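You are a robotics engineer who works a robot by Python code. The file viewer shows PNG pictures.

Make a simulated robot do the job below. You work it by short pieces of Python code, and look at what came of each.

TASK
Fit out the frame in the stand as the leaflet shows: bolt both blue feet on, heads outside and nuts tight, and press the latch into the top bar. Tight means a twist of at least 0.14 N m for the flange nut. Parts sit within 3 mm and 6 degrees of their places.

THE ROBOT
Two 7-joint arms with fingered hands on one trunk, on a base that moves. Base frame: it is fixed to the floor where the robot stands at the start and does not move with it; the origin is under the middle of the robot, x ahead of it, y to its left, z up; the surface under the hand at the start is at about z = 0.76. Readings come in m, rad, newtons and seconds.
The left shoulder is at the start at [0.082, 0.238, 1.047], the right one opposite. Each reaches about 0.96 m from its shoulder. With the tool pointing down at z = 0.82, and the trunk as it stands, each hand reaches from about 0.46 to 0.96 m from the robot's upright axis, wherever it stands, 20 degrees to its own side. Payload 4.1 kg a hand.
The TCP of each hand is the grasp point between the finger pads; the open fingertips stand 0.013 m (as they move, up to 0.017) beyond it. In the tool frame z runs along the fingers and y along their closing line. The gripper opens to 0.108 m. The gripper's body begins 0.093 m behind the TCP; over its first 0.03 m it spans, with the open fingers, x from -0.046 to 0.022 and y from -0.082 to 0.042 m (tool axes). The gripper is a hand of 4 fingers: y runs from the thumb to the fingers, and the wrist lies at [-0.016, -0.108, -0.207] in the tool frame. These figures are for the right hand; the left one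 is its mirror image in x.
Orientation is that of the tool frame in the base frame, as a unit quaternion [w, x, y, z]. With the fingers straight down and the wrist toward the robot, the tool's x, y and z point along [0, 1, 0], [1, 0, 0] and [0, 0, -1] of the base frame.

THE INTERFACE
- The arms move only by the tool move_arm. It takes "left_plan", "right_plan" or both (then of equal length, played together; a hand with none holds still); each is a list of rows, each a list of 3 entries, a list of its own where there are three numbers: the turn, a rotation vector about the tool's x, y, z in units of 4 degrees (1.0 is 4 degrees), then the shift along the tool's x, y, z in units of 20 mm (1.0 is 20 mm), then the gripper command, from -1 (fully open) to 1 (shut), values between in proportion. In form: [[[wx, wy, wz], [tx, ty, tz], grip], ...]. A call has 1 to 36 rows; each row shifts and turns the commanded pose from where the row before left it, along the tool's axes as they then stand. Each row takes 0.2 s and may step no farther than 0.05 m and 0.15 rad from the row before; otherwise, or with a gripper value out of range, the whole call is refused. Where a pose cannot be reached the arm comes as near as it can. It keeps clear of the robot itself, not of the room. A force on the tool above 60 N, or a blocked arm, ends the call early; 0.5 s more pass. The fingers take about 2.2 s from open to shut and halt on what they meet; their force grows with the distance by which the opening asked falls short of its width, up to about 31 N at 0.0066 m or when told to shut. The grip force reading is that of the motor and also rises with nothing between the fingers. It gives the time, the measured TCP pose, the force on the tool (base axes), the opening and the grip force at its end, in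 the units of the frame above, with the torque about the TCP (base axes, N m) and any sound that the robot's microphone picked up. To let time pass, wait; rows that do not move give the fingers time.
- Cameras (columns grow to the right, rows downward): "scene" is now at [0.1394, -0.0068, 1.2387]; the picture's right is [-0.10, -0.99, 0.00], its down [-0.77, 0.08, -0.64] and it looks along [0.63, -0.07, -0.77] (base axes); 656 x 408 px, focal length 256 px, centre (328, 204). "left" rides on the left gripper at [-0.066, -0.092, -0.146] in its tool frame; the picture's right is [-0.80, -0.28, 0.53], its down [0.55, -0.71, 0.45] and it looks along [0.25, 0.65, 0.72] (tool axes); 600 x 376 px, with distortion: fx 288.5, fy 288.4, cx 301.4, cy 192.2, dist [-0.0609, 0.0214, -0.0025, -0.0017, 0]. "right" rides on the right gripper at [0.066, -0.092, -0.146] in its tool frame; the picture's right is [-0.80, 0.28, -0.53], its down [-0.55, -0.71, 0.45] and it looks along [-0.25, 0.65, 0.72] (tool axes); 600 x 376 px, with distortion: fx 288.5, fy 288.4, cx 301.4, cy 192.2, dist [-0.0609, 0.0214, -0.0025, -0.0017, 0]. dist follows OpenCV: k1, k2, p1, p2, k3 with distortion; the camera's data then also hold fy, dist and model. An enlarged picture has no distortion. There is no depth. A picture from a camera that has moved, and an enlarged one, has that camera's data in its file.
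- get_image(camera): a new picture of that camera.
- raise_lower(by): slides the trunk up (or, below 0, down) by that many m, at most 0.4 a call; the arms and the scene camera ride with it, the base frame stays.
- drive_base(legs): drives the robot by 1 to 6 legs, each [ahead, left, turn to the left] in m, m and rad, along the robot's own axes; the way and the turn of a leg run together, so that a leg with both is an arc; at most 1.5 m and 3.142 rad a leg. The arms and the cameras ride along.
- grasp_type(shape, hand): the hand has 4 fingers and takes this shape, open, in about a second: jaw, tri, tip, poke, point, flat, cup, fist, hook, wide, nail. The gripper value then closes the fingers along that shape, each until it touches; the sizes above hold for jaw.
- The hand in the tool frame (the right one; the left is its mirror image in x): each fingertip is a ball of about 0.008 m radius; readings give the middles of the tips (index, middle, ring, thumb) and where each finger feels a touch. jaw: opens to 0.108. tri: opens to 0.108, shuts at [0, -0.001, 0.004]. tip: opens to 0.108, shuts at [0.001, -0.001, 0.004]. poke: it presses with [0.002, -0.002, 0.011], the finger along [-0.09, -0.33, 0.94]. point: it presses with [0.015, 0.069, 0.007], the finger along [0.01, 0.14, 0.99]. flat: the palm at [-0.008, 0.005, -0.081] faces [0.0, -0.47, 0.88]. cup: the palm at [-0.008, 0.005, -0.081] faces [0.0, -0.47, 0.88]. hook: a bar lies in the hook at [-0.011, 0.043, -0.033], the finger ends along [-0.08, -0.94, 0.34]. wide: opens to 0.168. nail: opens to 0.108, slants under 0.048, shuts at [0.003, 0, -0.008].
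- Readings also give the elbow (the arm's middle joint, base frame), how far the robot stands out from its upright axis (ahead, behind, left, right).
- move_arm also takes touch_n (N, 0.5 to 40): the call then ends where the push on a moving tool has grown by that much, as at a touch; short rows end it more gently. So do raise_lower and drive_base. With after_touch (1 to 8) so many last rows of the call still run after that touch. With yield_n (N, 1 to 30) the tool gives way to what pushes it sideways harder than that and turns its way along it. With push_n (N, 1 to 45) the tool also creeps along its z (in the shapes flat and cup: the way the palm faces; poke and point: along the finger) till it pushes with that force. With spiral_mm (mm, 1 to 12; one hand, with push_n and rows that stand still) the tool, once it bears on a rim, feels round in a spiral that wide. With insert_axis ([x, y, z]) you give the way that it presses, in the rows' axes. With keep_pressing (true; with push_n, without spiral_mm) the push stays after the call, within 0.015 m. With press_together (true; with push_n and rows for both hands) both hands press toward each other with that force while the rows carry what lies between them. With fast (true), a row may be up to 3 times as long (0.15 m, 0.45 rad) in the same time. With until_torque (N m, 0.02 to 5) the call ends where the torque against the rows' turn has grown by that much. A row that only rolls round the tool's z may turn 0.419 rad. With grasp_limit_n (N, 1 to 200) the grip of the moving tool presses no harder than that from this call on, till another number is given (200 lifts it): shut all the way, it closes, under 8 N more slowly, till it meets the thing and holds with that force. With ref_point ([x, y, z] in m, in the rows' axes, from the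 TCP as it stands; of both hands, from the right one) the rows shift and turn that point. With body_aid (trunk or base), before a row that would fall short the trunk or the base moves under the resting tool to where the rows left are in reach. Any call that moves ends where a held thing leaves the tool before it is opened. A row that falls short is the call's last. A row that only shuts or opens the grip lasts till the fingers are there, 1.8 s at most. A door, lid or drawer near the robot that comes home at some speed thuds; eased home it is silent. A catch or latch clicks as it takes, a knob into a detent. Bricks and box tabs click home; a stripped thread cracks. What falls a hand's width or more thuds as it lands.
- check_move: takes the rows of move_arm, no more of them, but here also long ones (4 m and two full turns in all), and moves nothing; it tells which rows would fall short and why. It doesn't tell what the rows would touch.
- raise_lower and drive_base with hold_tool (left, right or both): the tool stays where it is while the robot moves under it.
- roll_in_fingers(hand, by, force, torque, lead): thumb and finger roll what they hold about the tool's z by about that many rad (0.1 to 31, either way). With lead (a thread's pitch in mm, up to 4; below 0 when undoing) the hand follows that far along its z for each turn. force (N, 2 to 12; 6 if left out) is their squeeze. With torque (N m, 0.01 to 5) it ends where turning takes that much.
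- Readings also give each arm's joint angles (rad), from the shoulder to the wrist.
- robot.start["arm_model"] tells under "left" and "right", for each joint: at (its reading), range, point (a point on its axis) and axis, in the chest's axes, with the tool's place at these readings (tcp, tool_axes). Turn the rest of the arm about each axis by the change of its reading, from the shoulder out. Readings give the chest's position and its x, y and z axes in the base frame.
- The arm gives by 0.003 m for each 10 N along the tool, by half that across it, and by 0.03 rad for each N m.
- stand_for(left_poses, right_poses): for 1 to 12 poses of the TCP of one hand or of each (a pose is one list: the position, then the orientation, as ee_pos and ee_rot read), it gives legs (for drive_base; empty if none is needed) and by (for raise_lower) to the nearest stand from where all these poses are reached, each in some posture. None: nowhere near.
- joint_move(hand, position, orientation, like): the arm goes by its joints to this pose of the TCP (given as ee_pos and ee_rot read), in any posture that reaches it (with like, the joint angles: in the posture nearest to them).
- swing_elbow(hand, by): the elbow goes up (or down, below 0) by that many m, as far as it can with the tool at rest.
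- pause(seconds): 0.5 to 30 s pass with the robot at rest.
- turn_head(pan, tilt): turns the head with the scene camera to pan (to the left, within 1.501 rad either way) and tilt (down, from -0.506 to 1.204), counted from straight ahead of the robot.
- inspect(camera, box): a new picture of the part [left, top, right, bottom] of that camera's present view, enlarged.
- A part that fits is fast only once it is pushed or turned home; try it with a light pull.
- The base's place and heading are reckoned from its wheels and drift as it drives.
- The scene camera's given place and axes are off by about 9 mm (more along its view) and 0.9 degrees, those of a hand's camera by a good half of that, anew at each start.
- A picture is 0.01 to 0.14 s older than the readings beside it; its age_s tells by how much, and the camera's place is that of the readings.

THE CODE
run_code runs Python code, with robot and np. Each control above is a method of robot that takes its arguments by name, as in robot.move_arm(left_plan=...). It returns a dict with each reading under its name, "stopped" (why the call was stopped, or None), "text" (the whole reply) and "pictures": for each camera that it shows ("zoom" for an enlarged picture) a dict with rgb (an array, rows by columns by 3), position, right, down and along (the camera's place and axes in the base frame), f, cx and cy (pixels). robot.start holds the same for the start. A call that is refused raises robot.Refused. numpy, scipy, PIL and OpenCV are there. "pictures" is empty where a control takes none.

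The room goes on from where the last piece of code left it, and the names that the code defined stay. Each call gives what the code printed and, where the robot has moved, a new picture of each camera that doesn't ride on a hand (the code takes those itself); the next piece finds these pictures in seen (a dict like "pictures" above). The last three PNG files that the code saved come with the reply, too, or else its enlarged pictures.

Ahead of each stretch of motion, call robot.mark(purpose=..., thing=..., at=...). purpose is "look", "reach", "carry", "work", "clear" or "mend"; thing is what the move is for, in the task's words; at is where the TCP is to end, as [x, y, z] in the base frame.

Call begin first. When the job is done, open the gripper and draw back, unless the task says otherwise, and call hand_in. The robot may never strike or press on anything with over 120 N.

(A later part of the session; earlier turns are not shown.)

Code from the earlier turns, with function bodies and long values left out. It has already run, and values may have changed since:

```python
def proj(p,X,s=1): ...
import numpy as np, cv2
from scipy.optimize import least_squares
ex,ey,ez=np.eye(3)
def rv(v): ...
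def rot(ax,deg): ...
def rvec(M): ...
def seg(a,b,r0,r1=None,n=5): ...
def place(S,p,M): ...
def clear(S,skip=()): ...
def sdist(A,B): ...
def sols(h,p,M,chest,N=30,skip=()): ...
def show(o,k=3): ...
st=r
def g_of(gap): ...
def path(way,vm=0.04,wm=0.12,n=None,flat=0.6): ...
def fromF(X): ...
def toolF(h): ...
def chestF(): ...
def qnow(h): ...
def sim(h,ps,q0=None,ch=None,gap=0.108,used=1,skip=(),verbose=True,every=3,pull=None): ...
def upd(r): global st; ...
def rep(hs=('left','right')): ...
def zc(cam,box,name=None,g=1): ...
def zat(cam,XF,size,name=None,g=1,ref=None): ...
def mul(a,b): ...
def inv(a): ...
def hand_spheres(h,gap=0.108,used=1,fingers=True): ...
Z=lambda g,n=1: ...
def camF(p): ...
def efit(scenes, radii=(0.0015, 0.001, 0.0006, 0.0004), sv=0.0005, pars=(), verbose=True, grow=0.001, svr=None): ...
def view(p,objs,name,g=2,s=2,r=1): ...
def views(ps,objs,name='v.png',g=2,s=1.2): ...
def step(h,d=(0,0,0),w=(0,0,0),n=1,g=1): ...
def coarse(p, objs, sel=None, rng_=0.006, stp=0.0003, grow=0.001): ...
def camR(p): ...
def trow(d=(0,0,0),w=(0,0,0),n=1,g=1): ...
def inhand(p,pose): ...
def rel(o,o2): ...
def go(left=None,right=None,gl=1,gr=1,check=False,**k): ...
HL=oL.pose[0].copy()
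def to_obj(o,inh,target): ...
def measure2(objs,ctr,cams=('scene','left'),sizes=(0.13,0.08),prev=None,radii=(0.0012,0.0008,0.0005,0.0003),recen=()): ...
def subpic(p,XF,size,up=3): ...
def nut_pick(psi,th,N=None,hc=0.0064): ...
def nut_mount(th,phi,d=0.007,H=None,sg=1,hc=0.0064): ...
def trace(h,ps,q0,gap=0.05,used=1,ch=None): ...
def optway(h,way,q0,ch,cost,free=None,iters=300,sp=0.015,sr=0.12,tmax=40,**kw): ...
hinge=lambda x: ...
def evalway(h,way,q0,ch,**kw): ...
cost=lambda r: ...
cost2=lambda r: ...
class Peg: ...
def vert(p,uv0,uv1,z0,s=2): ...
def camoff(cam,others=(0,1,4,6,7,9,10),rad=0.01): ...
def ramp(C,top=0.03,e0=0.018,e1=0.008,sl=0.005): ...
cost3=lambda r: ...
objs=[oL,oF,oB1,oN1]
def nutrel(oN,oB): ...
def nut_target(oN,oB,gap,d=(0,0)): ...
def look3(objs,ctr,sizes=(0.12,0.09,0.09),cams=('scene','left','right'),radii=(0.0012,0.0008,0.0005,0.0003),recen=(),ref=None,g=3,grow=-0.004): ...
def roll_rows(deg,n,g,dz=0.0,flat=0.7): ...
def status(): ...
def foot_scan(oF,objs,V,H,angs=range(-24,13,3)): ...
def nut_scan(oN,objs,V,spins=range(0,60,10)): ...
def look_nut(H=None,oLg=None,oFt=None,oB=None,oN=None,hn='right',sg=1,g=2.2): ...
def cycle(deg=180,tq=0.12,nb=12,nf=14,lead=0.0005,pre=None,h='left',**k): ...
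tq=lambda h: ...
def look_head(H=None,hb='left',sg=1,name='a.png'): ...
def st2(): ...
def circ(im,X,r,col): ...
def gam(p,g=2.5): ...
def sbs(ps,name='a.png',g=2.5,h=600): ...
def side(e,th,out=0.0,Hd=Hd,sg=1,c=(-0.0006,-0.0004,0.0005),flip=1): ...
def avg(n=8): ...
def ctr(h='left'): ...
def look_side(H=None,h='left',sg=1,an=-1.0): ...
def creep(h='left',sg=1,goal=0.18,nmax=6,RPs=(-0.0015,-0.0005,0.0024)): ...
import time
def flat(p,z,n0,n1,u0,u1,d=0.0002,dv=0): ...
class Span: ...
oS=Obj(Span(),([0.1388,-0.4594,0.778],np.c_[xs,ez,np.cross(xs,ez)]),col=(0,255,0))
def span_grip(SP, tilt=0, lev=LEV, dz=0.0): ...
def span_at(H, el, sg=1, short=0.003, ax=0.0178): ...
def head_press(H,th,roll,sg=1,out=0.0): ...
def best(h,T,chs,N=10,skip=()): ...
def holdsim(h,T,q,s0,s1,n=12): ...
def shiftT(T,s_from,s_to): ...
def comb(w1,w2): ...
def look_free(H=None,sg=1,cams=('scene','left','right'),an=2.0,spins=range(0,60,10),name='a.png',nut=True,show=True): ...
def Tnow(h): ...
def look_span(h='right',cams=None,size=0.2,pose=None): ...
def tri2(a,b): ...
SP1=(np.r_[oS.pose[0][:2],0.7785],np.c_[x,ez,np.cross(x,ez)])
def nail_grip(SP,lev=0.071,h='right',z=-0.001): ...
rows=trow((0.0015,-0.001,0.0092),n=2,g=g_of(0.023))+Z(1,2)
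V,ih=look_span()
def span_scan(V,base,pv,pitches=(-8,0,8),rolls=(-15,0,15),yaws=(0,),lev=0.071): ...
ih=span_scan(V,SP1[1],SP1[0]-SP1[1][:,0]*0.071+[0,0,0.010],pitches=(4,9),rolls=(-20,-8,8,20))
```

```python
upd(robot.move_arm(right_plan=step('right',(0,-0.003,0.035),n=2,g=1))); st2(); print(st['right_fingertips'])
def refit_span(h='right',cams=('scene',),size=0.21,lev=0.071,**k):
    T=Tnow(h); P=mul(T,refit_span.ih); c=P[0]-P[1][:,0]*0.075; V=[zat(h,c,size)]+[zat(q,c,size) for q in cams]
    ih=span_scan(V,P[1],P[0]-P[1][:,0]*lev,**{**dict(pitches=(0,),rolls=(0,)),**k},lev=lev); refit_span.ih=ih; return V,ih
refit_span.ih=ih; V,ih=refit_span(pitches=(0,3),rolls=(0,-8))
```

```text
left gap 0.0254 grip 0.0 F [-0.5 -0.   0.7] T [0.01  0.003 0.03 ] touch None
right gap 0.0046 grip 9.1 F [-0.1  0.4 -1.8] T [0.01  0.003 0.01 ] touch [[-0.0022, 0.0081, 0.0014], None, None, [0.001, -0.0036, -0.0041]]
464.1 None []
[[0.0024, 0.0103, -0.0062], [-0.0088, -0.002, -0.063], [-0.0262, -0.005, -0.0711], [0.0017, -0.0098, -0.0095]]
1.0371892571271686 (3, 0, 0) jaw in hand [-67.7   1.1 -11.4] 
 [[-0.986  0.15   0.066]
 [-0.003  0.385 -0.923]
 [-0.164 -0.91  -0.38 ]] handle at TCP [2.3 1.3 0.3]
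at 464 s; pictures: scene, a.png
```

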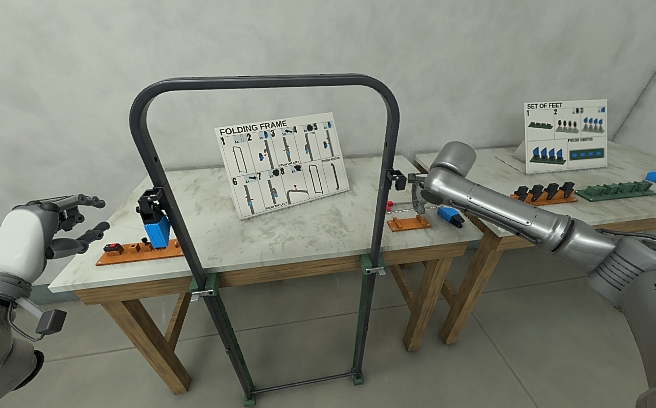

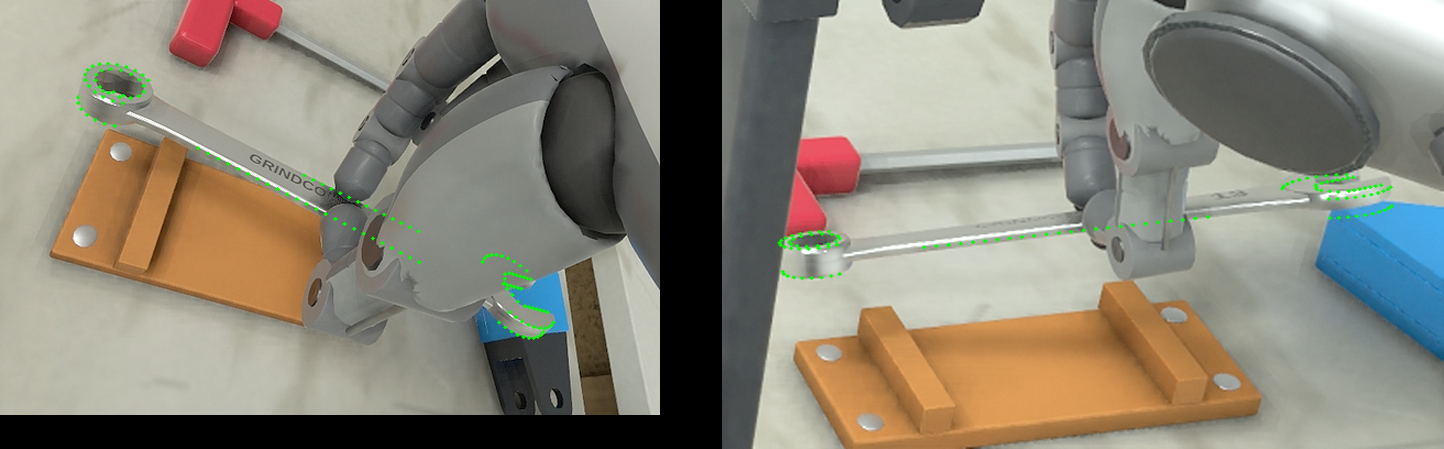

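```python
ch2=chestF()
def span_spheres(ih):
    S=np.vstack([seg([-0.02,0,0],[-0.14,0,0],0.007,n=10),[[-0.151,0,0,0.0102]],[[-0.002,0,0.008,0.007],[-0.002,0,-0.008,0.007],[-0.009,0,0,0.007]]]); return place(S,*ih)
for el in (-49,-25,-10,0,10,20,28):
    T=mul(span_at(HL,el),inv(ih)); o=sols('right',*T,ch2,N=12); print(el,T[0].round(3),'hand',clear(place(hand_spheres('right',0.01),*T))); show(o,2)
```

```text
-49 [-0.046  0.235  0.94 ] hand (0.003, 'footL')
   none
-25 [-0.064  0.235  0.963] hand (0.02, 'brL')
   [ 1.01 -0.2  -0.27  0.78  2.63 -1.62 -2.08] m 0.20 (0.016, 'table') body 0.16 elbow [-0.21 -0.12  0.85]
   [ 1.39 -0.04 -1.43  0.5  -2.41 -1.79 -2.5 ] m 0.22 (0.015, 'table') body 0.22 elbow [-0.16 -0.13  0.96]
-10 [-0.07   0.235  0.98 ] hand (0.021, 'brL')
   [ 1.27  0.06 -1.3   0.81 -2.4  -1.52 -2.46] m 0.46 (0.025, 'table') body 0.24 elbow [-0.16 -0.18  0.93]
   [ 0.9  -0.11 -0.94  0.99  0.13  1.32  0.72] m 0.29 (0.025, 'table') body 0.17 elbow [-0.23 -0.15  0.81]
0 [-0.072  0.235  0.993] hand (0.021, 'brL')
   [ 0.95  0.02 -1.16  1.25  0.55  1.15  0.54] m 0.42 (0.044, 'table') body 0.20 elbow [-0.21 -0.19  0.82]
   [ 1.06  0.09 -1.33  1.29  0.78  1.23  0.4 ] m 0.49 (0.043, 'table') body 0.23 elbow [-0.19 -0.21  0.86]
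10 [-0.071  0.235  1.005] hand (0.022, 'brL')
   [ 1.24  0.15 -1.4   1.09 -2.05 -1.33 -2.53] m 0.47 (0.04, 'table') body 0.25 elbow [-0.15 -0.21  0.92]
   [ 0.98  0.08 -0.95  1.16 -2.59 -1.06 -2.32] m 0.27 (0.05, 'table') body 0.22 elbow [-0.2  -0.21  0.84]
20 [-0.068  0.235  1.017] hand (0.02, 'brL')
   [ 1.12  0.16 -1.25  1.22 -2.07 -1.12 -2.53] m 0.47 (0.054, 'table') body 0.24 elbow [-0.17 -0.23  0.88]
   [ 1.16  0.16 -1.3   1.22 -2.01 -1.16 -2.55] m 0.46 (0.053, 'table') body 0.25 elbow [-0.16 -0.23  0.89]
28 [-0.064  0.235  1.027] hand (0.017, 'brL')
   [ 1.1   0.2  -1.34  1.72  1.46  1.05  0.1 ] m 0.60 (0.097, 'footL') body 0.25 elbow [-0.17 -0.24  0.88]
   [ 0.91  0.09 -0.97  1.34 -2.28 -0.82 -2.45] m 0.50 (0.075, 'table') body 0.21 elbow [-0.21 -0.22  0.82]
at 464 s; pictures: none, as the robot has not moved
```

```python
T0=Tnow('right'); EL=10
Tend=mul(span_at(HL,EL,short=0.03),inv(ih)); XS=span_spheres(ih); print(T0[0],Tend[0],np.degrees(np.linalg.norm(rvec(Tend[1]@T0[1].T))))
Rf=rvec(Tend[1]@T0[1].T)
w=[T0,(np.array([0.11,-0.42,0.90]),rv(0.3*Rf)@T0[1]),(np.array([0.07,-0.42,0.98]),rv(0.75*Rf)@T0[1]),(np.array([-0.14,-0.25,1.02]),rv(0.95*Rf)@T0[1]),(np.array([-0.13,0.1,1.02]),Tend[1]),Tend]
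def evalS(w):
    r=evalway('right',w,qnow('right'),ch2,gap=0.01,extra=XS,k=1.5); C=r['C']
    c=r['L']*5+r['T']*0.05+r['tr']*0.25+10*hinge(0.2-r['m'])+60*hinge(0.04-r['ca'])+60*hinge(0.035-C[1:-2].min())+30*hinge(0.09-r['b'])+300*r['er']+40*hinge(0.06-w[2][0][0])+3*hinge(np.linalg.norm(rvec(w[2][1]@Tend[1].T))-0.75)
    return c,r
bc=evalS(w); rs=np.random.RandomState(0); t0=time.time(); it=0
while time.time()-t0<55:
    w_=list(w); sc=rs.choice([0.3,1,2]); it+=1
    for j in rs.choice([1,2,3,4],rs.randint(1,3),replace=False): w_[j]=(w_[j][0]+rs.randn(3)*0.015*sc,rv(rs.randn(3)*0.12*sc)@w_[j][1])
    c=evalS(w_)
    if c[0]<bc[0]: bc,w=c,w_
print(it,bc[0],{k:np.round(v,3).tolist() for k,v in bc[1].items()})
for T in w: print(T[0].round(3),T[1][:,1].round(2),T[1][:,2].round(2))
```

```text
[ 0.1335 -0.3954  0.8231] [-0.0979  0.2354  1.003 ] 139.53474347926542
557 6.990737990251847 {'q': [0.711, -0.052, -0.991, 1.445, 0.367, 0.868, 0.65], 'm': 0.35, 'ca': 0.047, 'ch': 0.004, 'C': [0.032, 0.045, 0.065, 0.088, 0.092, 0.083, 0.08, 0.088, 0.098, 0.098, 0.082, 0.057, 0.036, 0.035, 0.051, 0.065, 0.073, 0.115, 0.122, 0.093, 0.043, 0.004], 'b': 0.154, 'er': 0.0, 'tr': 3.77, 'T': 31.934, 'co': 9, 'L': 0.879}
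[ 0.134 -0.395  0.823] [ 0.98 -0.2   0.  ] [ 0.   -0.01 -1.  ]
[ 0.113 -0.398  0.873] [ 0.8  -0.24  0.55] [ 0.6   0.33 -0.73]
[ 0.069 -0.407  0.958] [ 0.54 -0.26  0.8 ] [0.37 0.93 0.05]
[-0.123 -0.181  1.041] [-0.28 -0.37  0.89] [0.14 0.9  0.42]
[-0.115  0.115  0.999] [ 0.25 -0.44  0.86] [-0.22  0.84  0.5 ]
[-0.098  0.235  1.003] [ 0.16 -0.39  0.91] [-0.1   0.91  0.4 ]
at 464 s; pictures: 980_zoom.png
```

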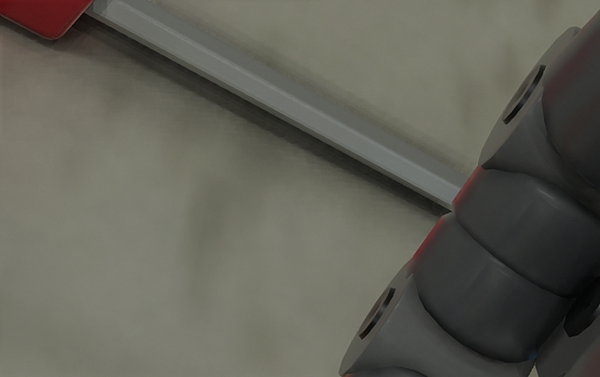

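```python
wS=list(w); ps=path(wS[:3],vm=0.03,wm=0.125); print(len(ps)); sim('right',ps,gap=0.01,every=50)
r=go(right=(T0,ps),gr=1,check=True); st2(); print(st['right_fingertips']); rep(('right',))
V,ih=refit_span(pitches=(-4,0,4),rolls=(0,-8))
```

```text
19
0 [ 0.133 -0.395  0.825] [ 0.91  1.05 -0.8   1.73  0.82 -1.27  0.97] e0.000 m0.73 (0.032, 'brR') (0.021, 'brR') b0.36 [-0.28 -0.54  0.96]
18 [ 0.069 -0.407  0.958] [ 0.45  1.06 -0.59  1.43  0.55  0.88  1.49] e0.000 m1.08 (0.089, 'table') (0.1, 'table') b0.34 [-0.39 -0.57  0.88]
right rows 19 min margin 0.59 arm (0.032, 'brR') hand (0.021, 'brR') err 0.0001
every row is in reach
left gap 0.0254 grip 0.1 F [-0.3 -0.3 -0.4] T [-0.006  0.019  0.01 ] touch None
right gap 0.0035 grip 9.2 F [-0.1  0.2  0.6] T [-0.022  0.004  0.   ] touch [[-0.0024, 0.0063, 0.0], None, None, [0.0004, -0.0069, -0.0018]]
468.4 None []
[[0.0028, 0.0097, -0.0072], [-0.0088, -0.002, -0.063], [-0.0262, -0.005, -0.0711], [0.0016, -0.0112, -0.0079]]
t 468.4 stopped: None [('right_touch', [[-0.0024, 0.0063, 0.0], None, None, [0.0004, -0.0069, -0.0018]])]
right F [ 0.0705 -0.41    0.9588] y [ 0.542 -0.264  0.798] z [0.368 0.928 0.057] gap 0.0035 gf 9.2 force(F) [-0.1  0.2  0.6] tq [-0.02  0.    0.  ] q [ 0.44  1.07 -0.59  1.44  0.56  0.88  1.49] elbow [-0.39 -0.57  0.88]
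0.5336306085969313 (4, 0, 0) jaw in hand [-67.4   0.8 -16.9] 
 [[-0.972  0.224  0.071]
 [ 0.015  0.362 -0.932]
 [-0.234 -0.905 -0.355]] handle at TCP [ 1.6 -0.2 -0.2]
at 468 s; pictures: scene, a.png
```

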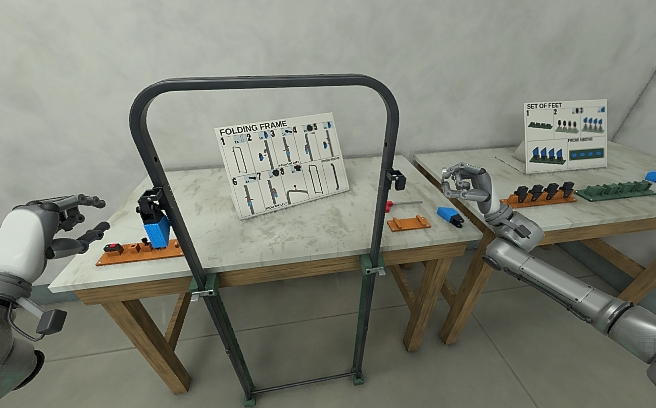

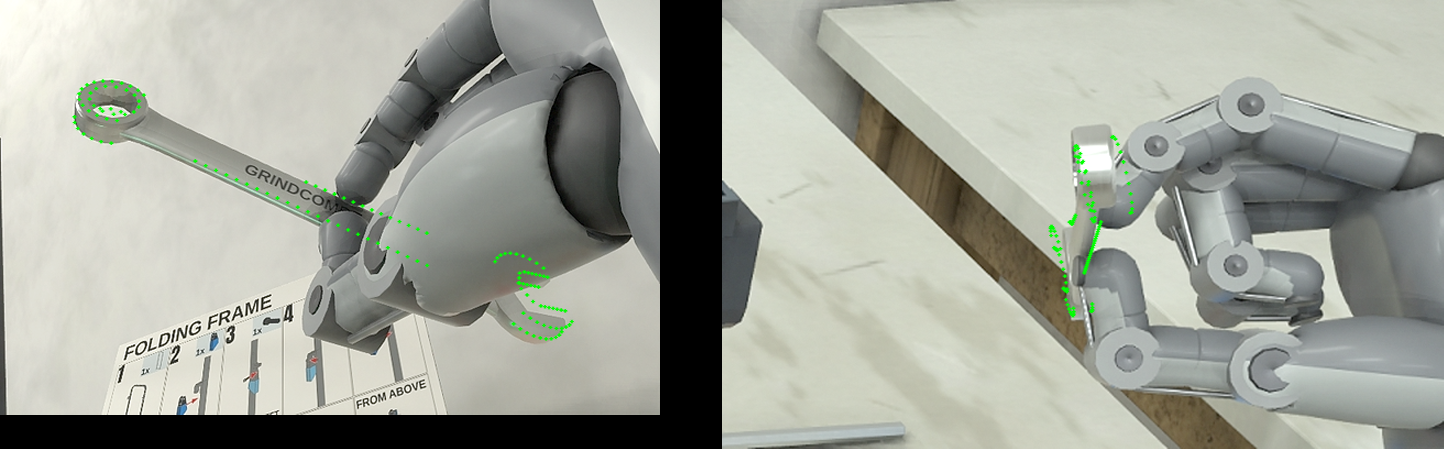

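```python
V,ih=refit_span(pitches=(-4,0),rolls=(8,16,24))
p=zat('scene',toolF('right')[0],0.09,name='b.png',g=1.2)
```

```text
0.9753544896559944 (0, 16, 0) jaw in hand [-66.1  -0.8 -15.9] 
 [[-0.967  0.248  0.063]
 [-0.011  0.206 -0.979]
 [-0.256 -0.947 -0.196]] handle at TCP [ 2.6 -0.   2.2]
at 468 s; pictures: a.png, b.png
```

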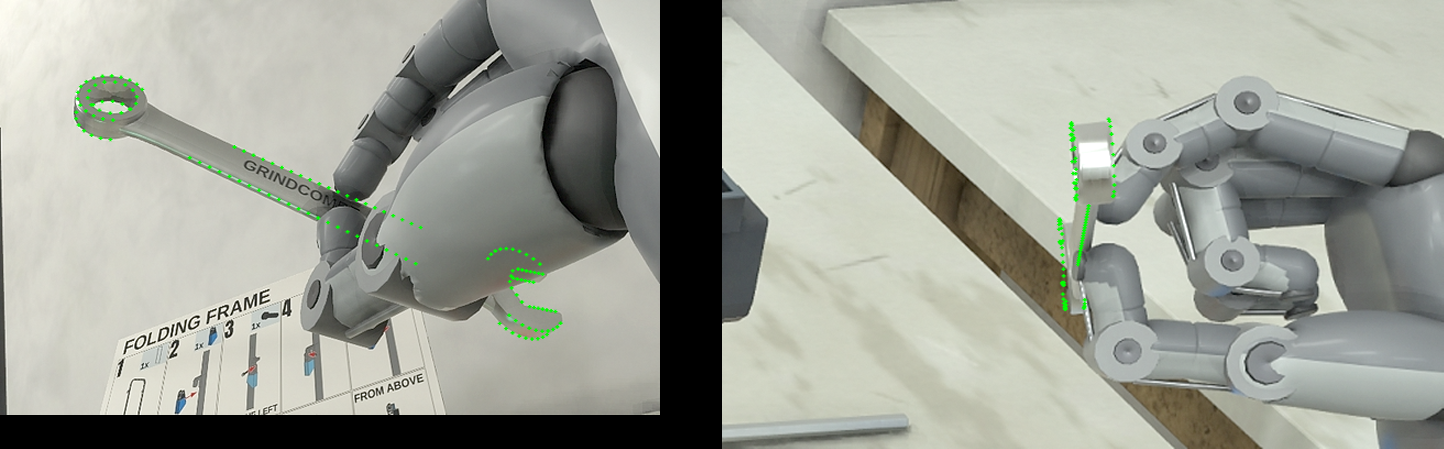

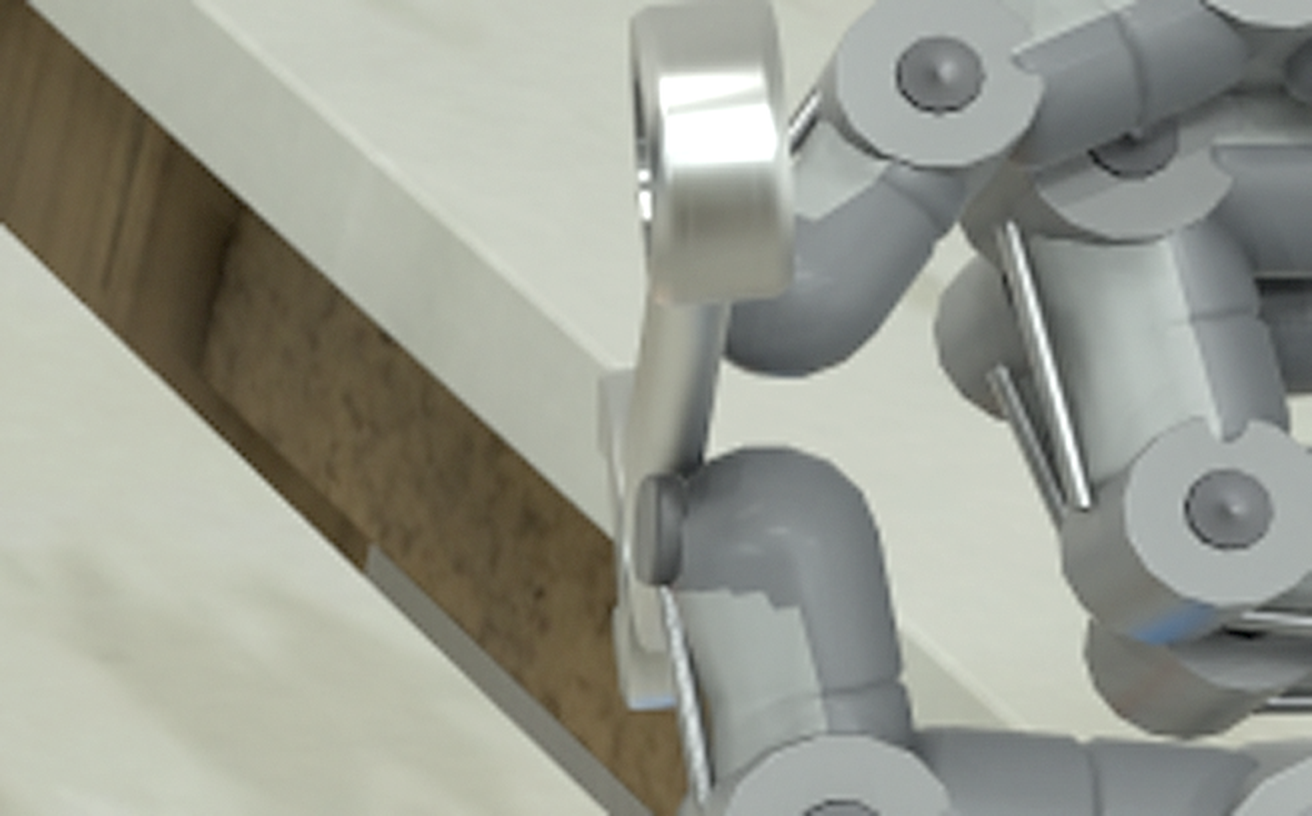

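```python
T0=Tnow('right'); Tend=mul(span_at(HL,EL,short=0.036,ax=0.026),inv(ih)); XS=span_spheres(ih)
w=[T0,(np.array([-0.05,-0.36,1.01]),rv(0.5*rvec(wS[3][1]@T0[1].T))@T0[1]),(wS[3][0]+[-0.01,0.02,0],wS[3][1]),(wS[4][0]+[-0.012,0,0],rv(0.5*rvec(Tend[1]@wS[4][1].T))@wS[4][1]),Tend]
r=evalway('right',w,qnow('right'),ch2,gap=0.01,extra=XS,k=1.0); print({k:np.round(v,3).tolist() for k,v in r.items()})
TL0=Tnow('left'); TpW=head_press(HL,10,155,out=0.012); r=evalway('left',[TL0,TpW],qnow('left'),ch2,gap=0.005,k=1.0); print({k:np.round(v,3).tolist() for k,v in r.items()})
psR=path(w,vm=0.036,wm=0.12); psL=path([TL0,TpW],n=len(psR)); print(len(psR))
```

```text
{'q': [0.787, 0.067, -1.016, 1.504, 0.298, 0.782, 0.844], 'm': 0.468, 'ca': 0.065, 'ch': 0.013, 'C': [0.089, 0.093, 0.097, 0.086, 0.077, 0.054, 0.042, 0.051, 0.063, 0.082, 0.081, 0.089, 0.109, 0.136, 0.14, 0.114, 0.078, 0.043, 0.013], 'b': 0.195, 'er': 0.0, 'tr': 1.5, 'T': 18.733, 'co': 9, 'L': 0.749}
{'q': [0.189, 0.832, -0.071, 1.659, -0.114, 0.877, 1.843], 'm': 0.27, 'ca': 0.092, 'ch': 0.007, 'C': [0.041, 0.037, 0.033, 0.028, 0.024, 0.02, 0.016, 0.012, 0.007], 'b': 0.281, 'er': 0.0, 'tr': 1.374, 'T': 8.956, 'co': 9, 'L': 0.036}
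27
at 468 s; pictures: 996_zoom.png, 997_zoom.png
```

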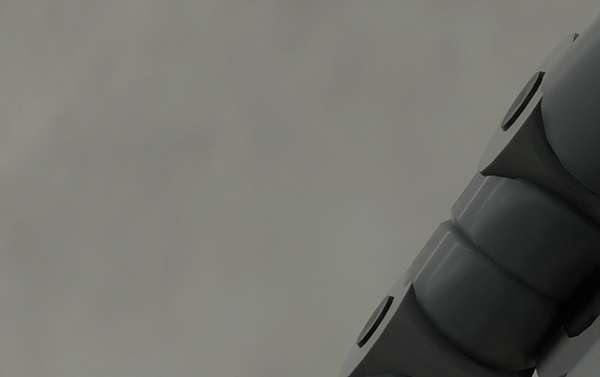

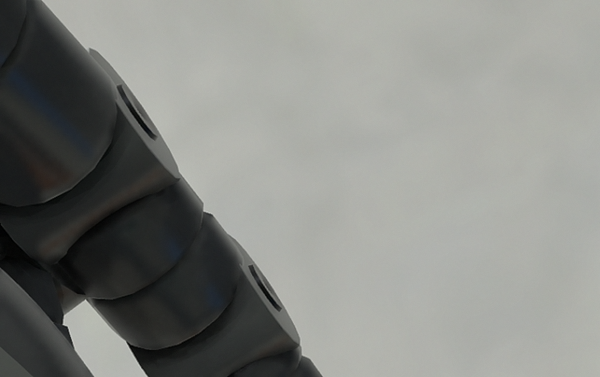

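```python
SLh=place(hand_spheres('left',0.025),*TL0); print(camF(zc('left',[250,150,350,212]))['position'])
for el,sh in ((10,0.036),(10,0.003),(-15,0.003)):
    T=mul(span_at(HL,el,short=sh),inv(ih)); print(sdist(place(np.vstack([hand_spheres('right',0.01),XS]),*T),SLh).round(3))
robot.mark(purpose='carry',thing='spanner',at=fromF(Tend[0]).tolist())
r=go(right=(T0,psR),gr=1,check=True); st2(); print(st['right_fingertips']); rep(('right',))
V,ih=refit_span(cams=('scene','left'),pitches=(-4,0,4),rolls=(-6,6))
```

```text
[-0.1966  0.2952  0.971 ]
0.04
0.054
0.042
every row is in reach
left gap 0.0254 grip 0.1 F [-0.  -1.  -0.1] T [0.001 0.032 0.   ] touch None
right gap 0.0044 grip 9.9 F [-0.3  0.1 -1.3] T [0.   0.   0.04] touch [[-0.0019, 0.0057, -0.0004], None, None, [-0.0007, -0.0066, -0.0021]]
475.1 None []
[[0.0028, 0.0097, -0.0072], [-0.0088, -0.002, -0.063], [-0.0262, -0.005, -0.0711], [0.0024, -0.0129, -0.0093]]
t 475.1 stopped: None [('right_touch', [[-0.0019, 0.0057, -0.0004], None, None, [-0.0007, -0.0066, -0.0021]])]
right F [-0.1034  0.2271  0.9965] y [ 0.155 -0.2    0.968] z [-0.212  0.95   0.23 ] gap 0.0044 gf 9.9 force(F) [-0.3  0.1 -1.3] tq [0.   0.   0.04] q [ 0.77  0.06 -1.01  1.51  0.26  0.78  0.85] elbow [-0.25 -0.22  0.78]
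Traceback (most recent call last):
  File "code201", line 3, in refit_span
    T=Tnow(h); P=mul(T,refit_span.ih); c=P[0]-P[1][:,0]*0.075; V=[zat(h,c,size)]+[zat(q,c,size) for q in cams]
                                                                                  ~~~^^^^^^^^^^
  File "code29", line 10, in zat
    return zc(cam,[round(x0),round(y0),round(x0+w),round(y0+h)],name,g)
  File "code29", line 3, in zc
    p=zoom(cam,box); p.update(cam=cam,stand=STAND[0],st={k:v for k,v in st.items() if k!='pictures'})
  File "code2", line 8, in zoom
    r=robot.inspect(camera=cam,box=[int(b) for b in box]); p=r['pictures']['zoom']
Refused: -103 is not a number from 0 to 600
at 475 s; pictures: scene, 1001_zoom.png, 1003_zoom.png, 1005_zoom.png
```

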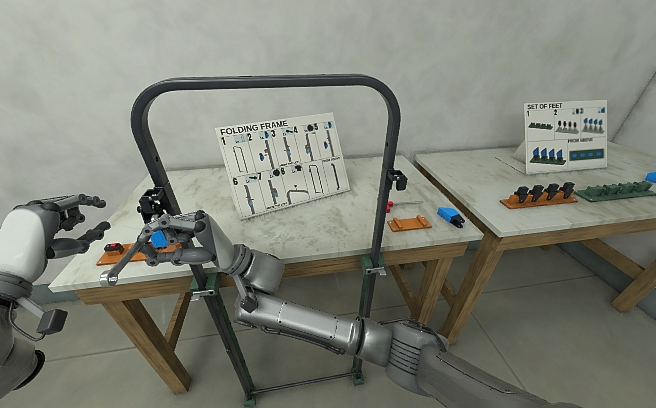

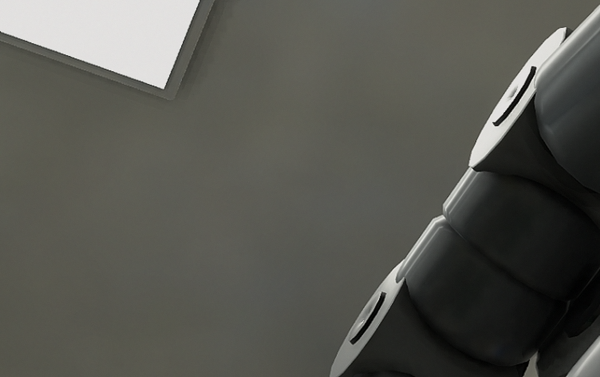

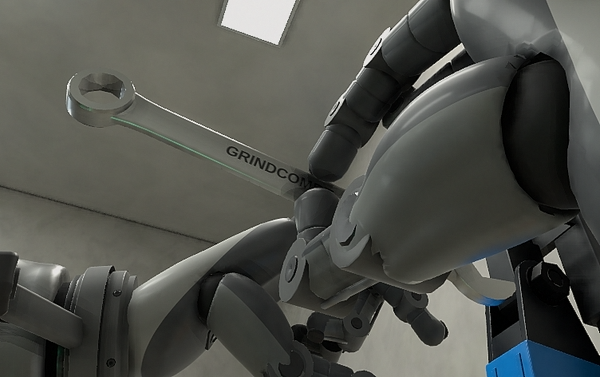

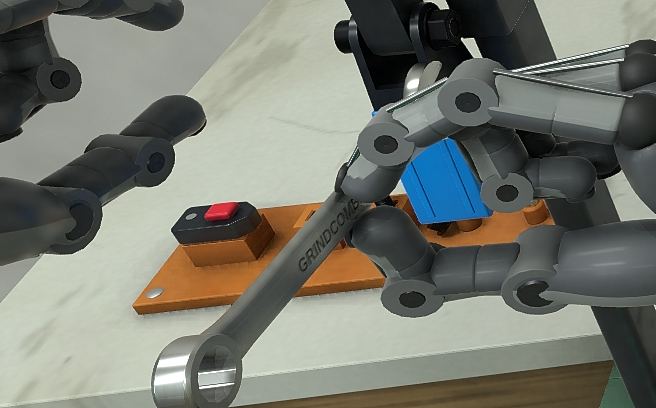

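```python
def look_jaw(H=None,sg=1,hs='right',hh='left',cams=None,spins=None,refit=True,off=-0.018):
    H=HL if H is None else H; oLg,oFt,oB,oN=objs; O=objs+[oS]
    P=mul(Tnow(hs),refit_span.ih); c=P[0]-P[1][:,0]*0.075; Vw=[zat(hs,c,0.21),zat('scene',c,0.24)]
    ih=span_scan(Vw,P[1],P[0]-P[1][:,0]*0.071,pitches=(-3,3) if refit else (0,),rolls=(-5,5) if refit else (0,))
    cj=(H+[0,-0.012*sg,0]+oS.pose[0])/2; V=[zat(k,cj,s_) for k,s_ in (cams or ((hs,0.10),('scene',0.12),(hh,0.11)))]
    for p in V: p['sv']=0.001 if p['cam']=='scene' else 0.002; p['dv0'],sc=coarse(p,O,[oLg,oFt],rng_=0.005)
    for q in Vw: q['sv']=0.001 if q['cam']=='scene' else 0.002; q['dv0']=[p['dv0'] for p in V if p['cam']==q['cam']][0]
    d=np.mean([q['dv']-q['dv0'] for q in Vw],0); oS.pose=(oS.pose[0]+d,oS.pose[1])
    if spins is not None: nut_scan(oN,O,V,spins)
    efit([(V+Vw,O)],grow=-0.004,verbose=False)
    for p,nm in zip(V,'abc'): view(p,O,nm+'.png',g=2.0,s=1.7,r=0.7)
    refit_span.ih=inhand(Vw[0],oS.pose); x,y,z=oS.pose[1].T; ja=np.radians(15); dj=x*np.cos(ja)-z*np.sin(ja); N=oN.pose[0]-sg*ey*0.0043
    e=np.cross(dj,ey); r=N-oS.pose[0]
    print('foot',rel(oFt,oLg),'nut',((oN.pose[0]-oLg.pose[0])*1000).round(2),'corner elev %.1f'%((np.degrees(np.arctan2(oN.pose[1][2,0],oN.pose[1][0,0]))+30)%60-30),'jaw elev %.1f'%np.degrees(np.arctan2(dj[2],dj[0])))
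    print('normal',y.round(3),'nut - jaw: along %.1f across(up) %.1f u %.1f'%(r@dj*1000,r@e*1000,r[1]*1000),'in hand',(refit_span.ih[0]*1000).round(1),refit_span.ih[1][:,1].round(3))
    return V,N,dj
V,N,dj=look_jaw()
```

```text
0.5104755442913754 (3, 5, 0) jaw in hand [-64.4  -1.2 -19.8] 
 [[-0.953  0.301  0.036]
 [-0.012  0.081 -0.997]
 [-0.303 -0.95  -0.073]] handle at TCP [ 3.2 -0.4  1.7]
foot (array([-0.99, -0.07, -0.93]), array([-0.51,  2.44,  0.42])) nut [ -0.01 -12.54  -1.4 ] corner elev 3.8 jaw elev 4.8
normal [-0.079 -0.989 -0.127] nut - jaw: along 35.3 across(up) 4.6 u 9.2 in hand [-67.5   0.1 -18.5] [ 0.302  0.066 -0.951]
at 475 s; pictures: a.png, b.png, c.png
```

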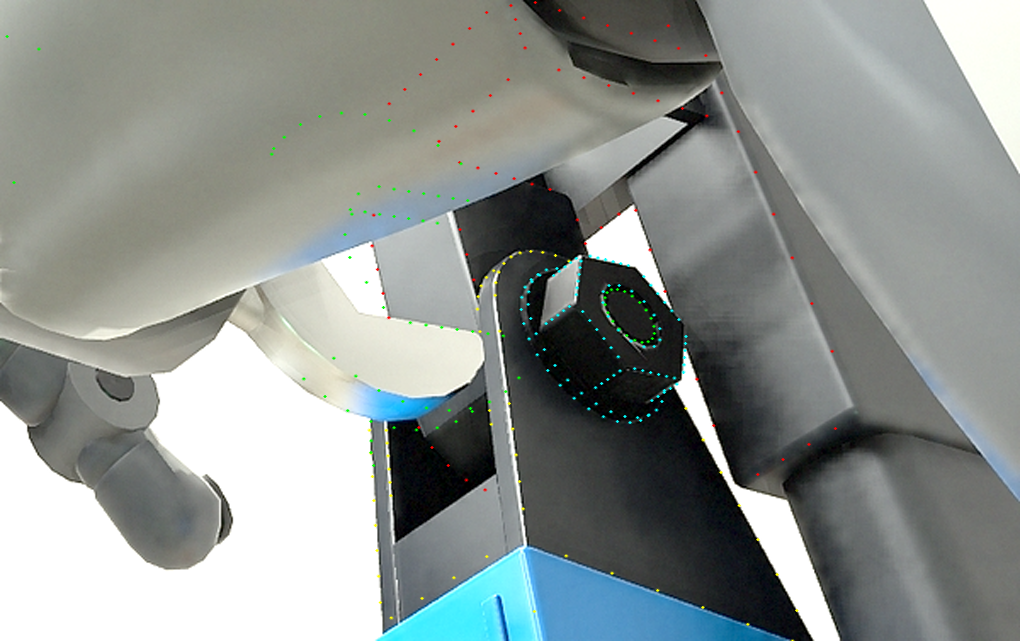

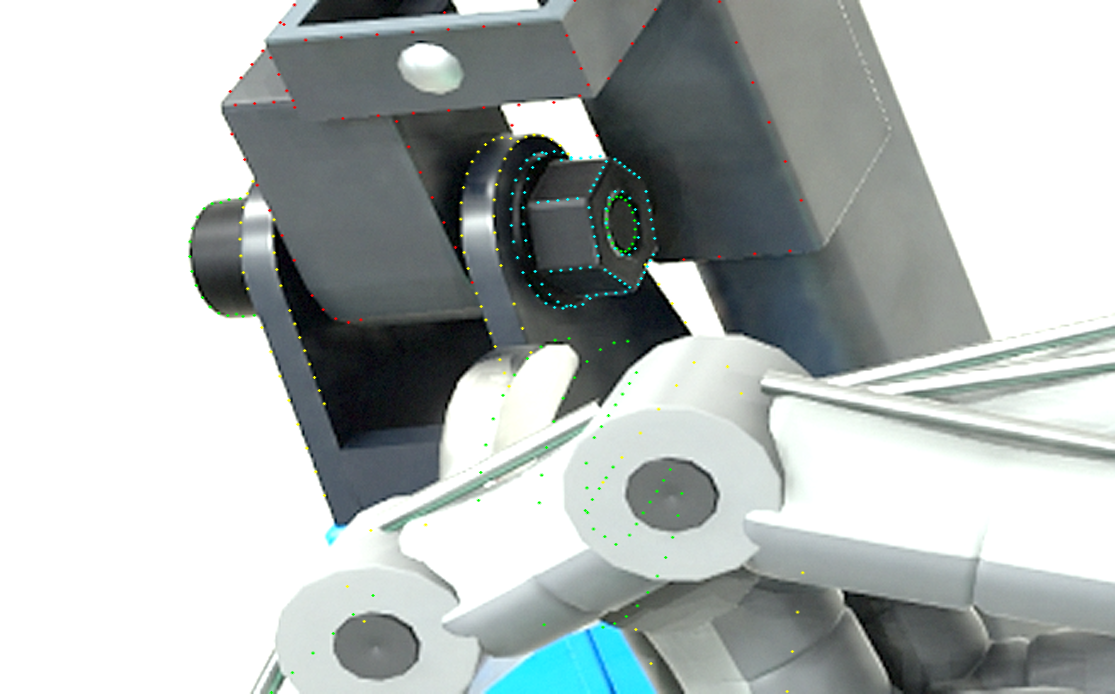

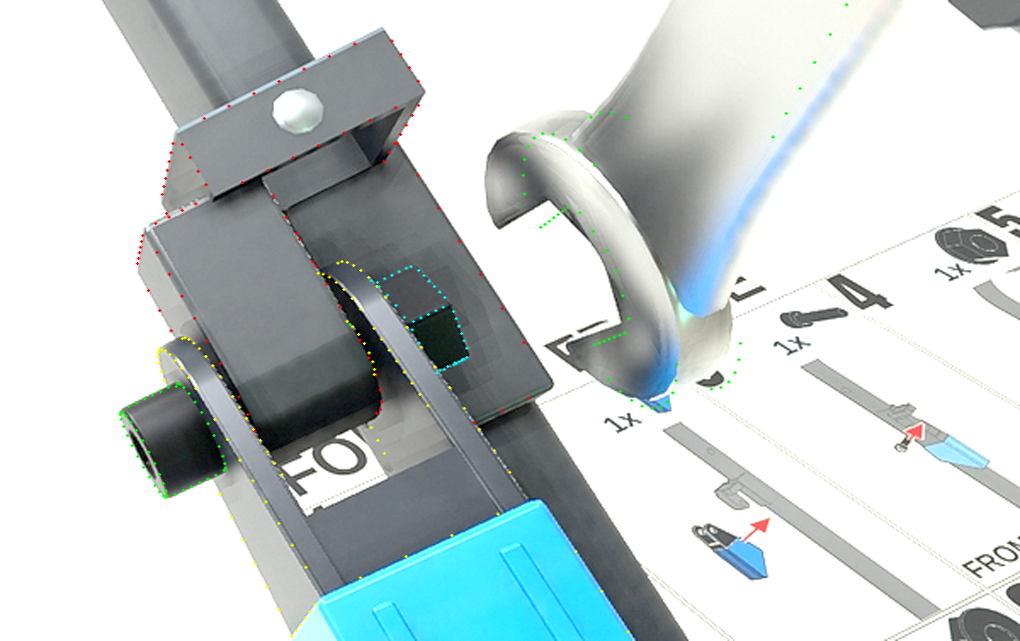

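```python
P=oS.pose; c=P[0]-P[1][:,0]*0.075; Vw=[zat('right',c,0.21),zat('scene',c,0.26)]
for q in Vw: q['dv']=q['dv0']=[p['dv'] for p in V if p['cam']==q['cam']][0]; q['sv']=0.0003
v_,d_,e_,J=oS.m.geo(Span.par); L3=lambda j,s:np.array([J[j][0],s*v_['th'],J[j][1]])
obs=[(V[2],L3(4,-1),(497,226)),(V[2],L3(3,-1),(550,199)),(V[2],L3(2,-1),(616,266)),(V[2],L3(1,-1),(619,322)),(V[2],L3(0,-1),(569,351)),(V[0],L3(1,1),(357,313)),(V[0],L3(0,1),(482,336))]
ring=P[0]-P[1][:,0]*0.151
def res(x):
    M=rv(x[3:])@P[1]; p=P[0]+x[:3]; out=[]
    for pic,X,uv in obs: out+=list((proj(camF(pic),p+M@X+pic['dv'],1.7)[0]-uv)/3)
    return np.r_[out,(p-M[:,0]*0.151-ring)/0.002,x[3:]/0.15]
s=least_squares(res,np.zeros(6),x_scale=0.001); print((s.x[:3]*1000).round(1),np.degrees(s.x[3:]).round(1),(s.fun[:14]*3).round(0))
oS.pose=(P[0]+s.x[:3],rv(s.x[3:])@P[1]); views([V[2],V[0],V[1],Vw[0],Vw[1]],[oS],'a.png',g=1.5,s=1.1)
```

```text
[-2.7  2.6  0.8] [-5.9 -1.1  3.7] [  8.   7.   2.   5. -14.  -8.   4.   6.   1.  -4.   1.  -0.  -2.  -3.]
at 475 s; pictures: a.png
```

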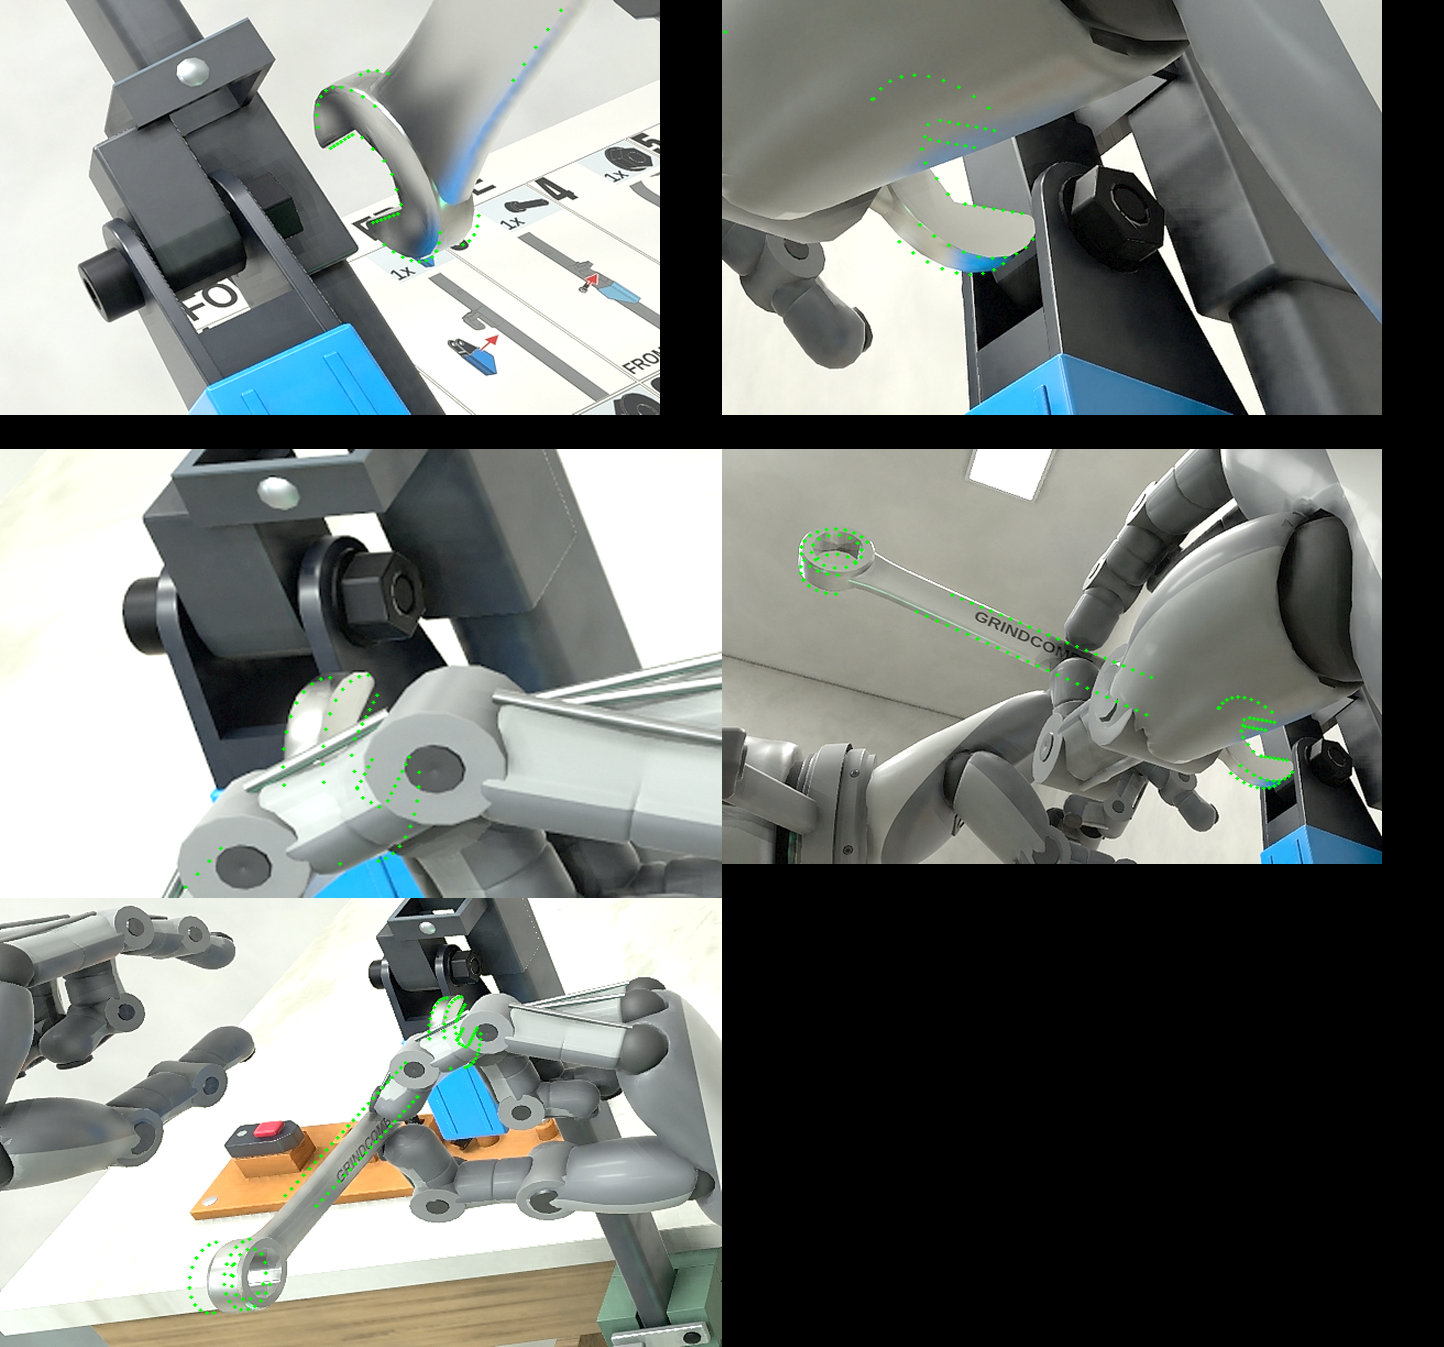

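```python
P=oS.pose; RC=np.array([-0.151,0.0045,0]); obs2=obs+[(Vw[1],RC,(262*1.7/1.1,378*1.7/1.1)),(Vw[0],RC,(116*1.7/1.1,96*1.7/1.1))]
def res(x):
    M=rv(x[3:])@P[1]; p=P[0]+x[:3]; out=[]
    for pic,X,uv in obs2: out+=list((proj(camF(pic),p+M@X+pic['dv'],1.7)[0]-uv)/3)
    return np.r_[out,x[3:]/0.15]
s=least_squares(res,np.zeros(6),x_scale=0.001); print((s.x[:3]*1000).round(1),np.degrees(s.x[3:]).round(1),(s.fun[:18]*3).round(0))
oS.pose=(P[0]+s.x[:3],rv(s.x[3:])@P[1])
def jaw_report(V,Vw,sg=1,radii=(0.001,0.0007,0.0005,0.0003)):
    oLg,oFt,oB,oN=objs; O=objs+[oS]
    for p in V+Vw: p['dv0']=p.get('dv',p.get('dv0',np.zeros(3))); p['sv']=0.001 if p['cam']=='scene' else 0.002
    efit([(V+Vw,O)],grow=-0.004,verbose=False,radii=radii); views(V+Vw,O,'a.png',g=1.6,s=1.1)
    refit_span.ih=inhand(Vw[0],oS.pose); x,y,z=oS.pose[1].T; ja=np.radians(15); dj=x*np.cos(ja)-z*np.sin(ja); N=oN.pose[0]-sg*ey*0.0043
    e=np.cross(dj,ey); r=N-oS.pose[0]
    print('foot',rel(oFt,oLg),'nut',((oN.pose[0]-oLg.pose[0])*1000).round(2),'corner elev %.1f'%((np.degrees(np.arctan2(oN.pose[1][2,0],oN.pose[1][0,0]))+30)%60-30),'jaw elev %.1f'%np.degrees(np.arctan2(dj[2],dj[0])))
    print('normal',y.round(3),'nut - jaw: along %.1f across(up) %.1f u %.1f'%(r@dj*1000,r@e*1000,r[1]*1000),'in hand',(refit_span.ih[0]*1000).round(1),refit_span.ih[1][:,1].round(3),'dv',[(p['dv']*1000).round(1).tolist() for p in V+Vw]); return N,dj
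N,dj=jaw_report(V,Vw)
```

```text
[-0.  0.  0.] [-0.  -0.4  1.3] [  6.   7.   3.   4. -11.  -9.   5.   5.  -2.  -4.   2.  -0.  -3.  -3.   1.  -1.  -2.   1.]
foot (array([-0.95, -0.09, -0.94]), array([-0.53,  2.36,  0.33])) nut [ -0.04 -12.52  -1.31] corner elev 4.2 jaw elev 6.9
normal [ 0.012 -1.    -0.016] nut - jaw: along 38.6 across(up) 1.8 u 6.4 in hand [-66.2   0.6 -14.6] [ 0.228  0.19  -0.955] dv [[2.5, 1.7, 0.2], [-0.5, -0.7, -0.1], [-0.8, -0.9, 1.2], [3.0, 2.2, 0.4], [0.7, 0.0, -0.8]]
at 475 s; pictures: a.png
```

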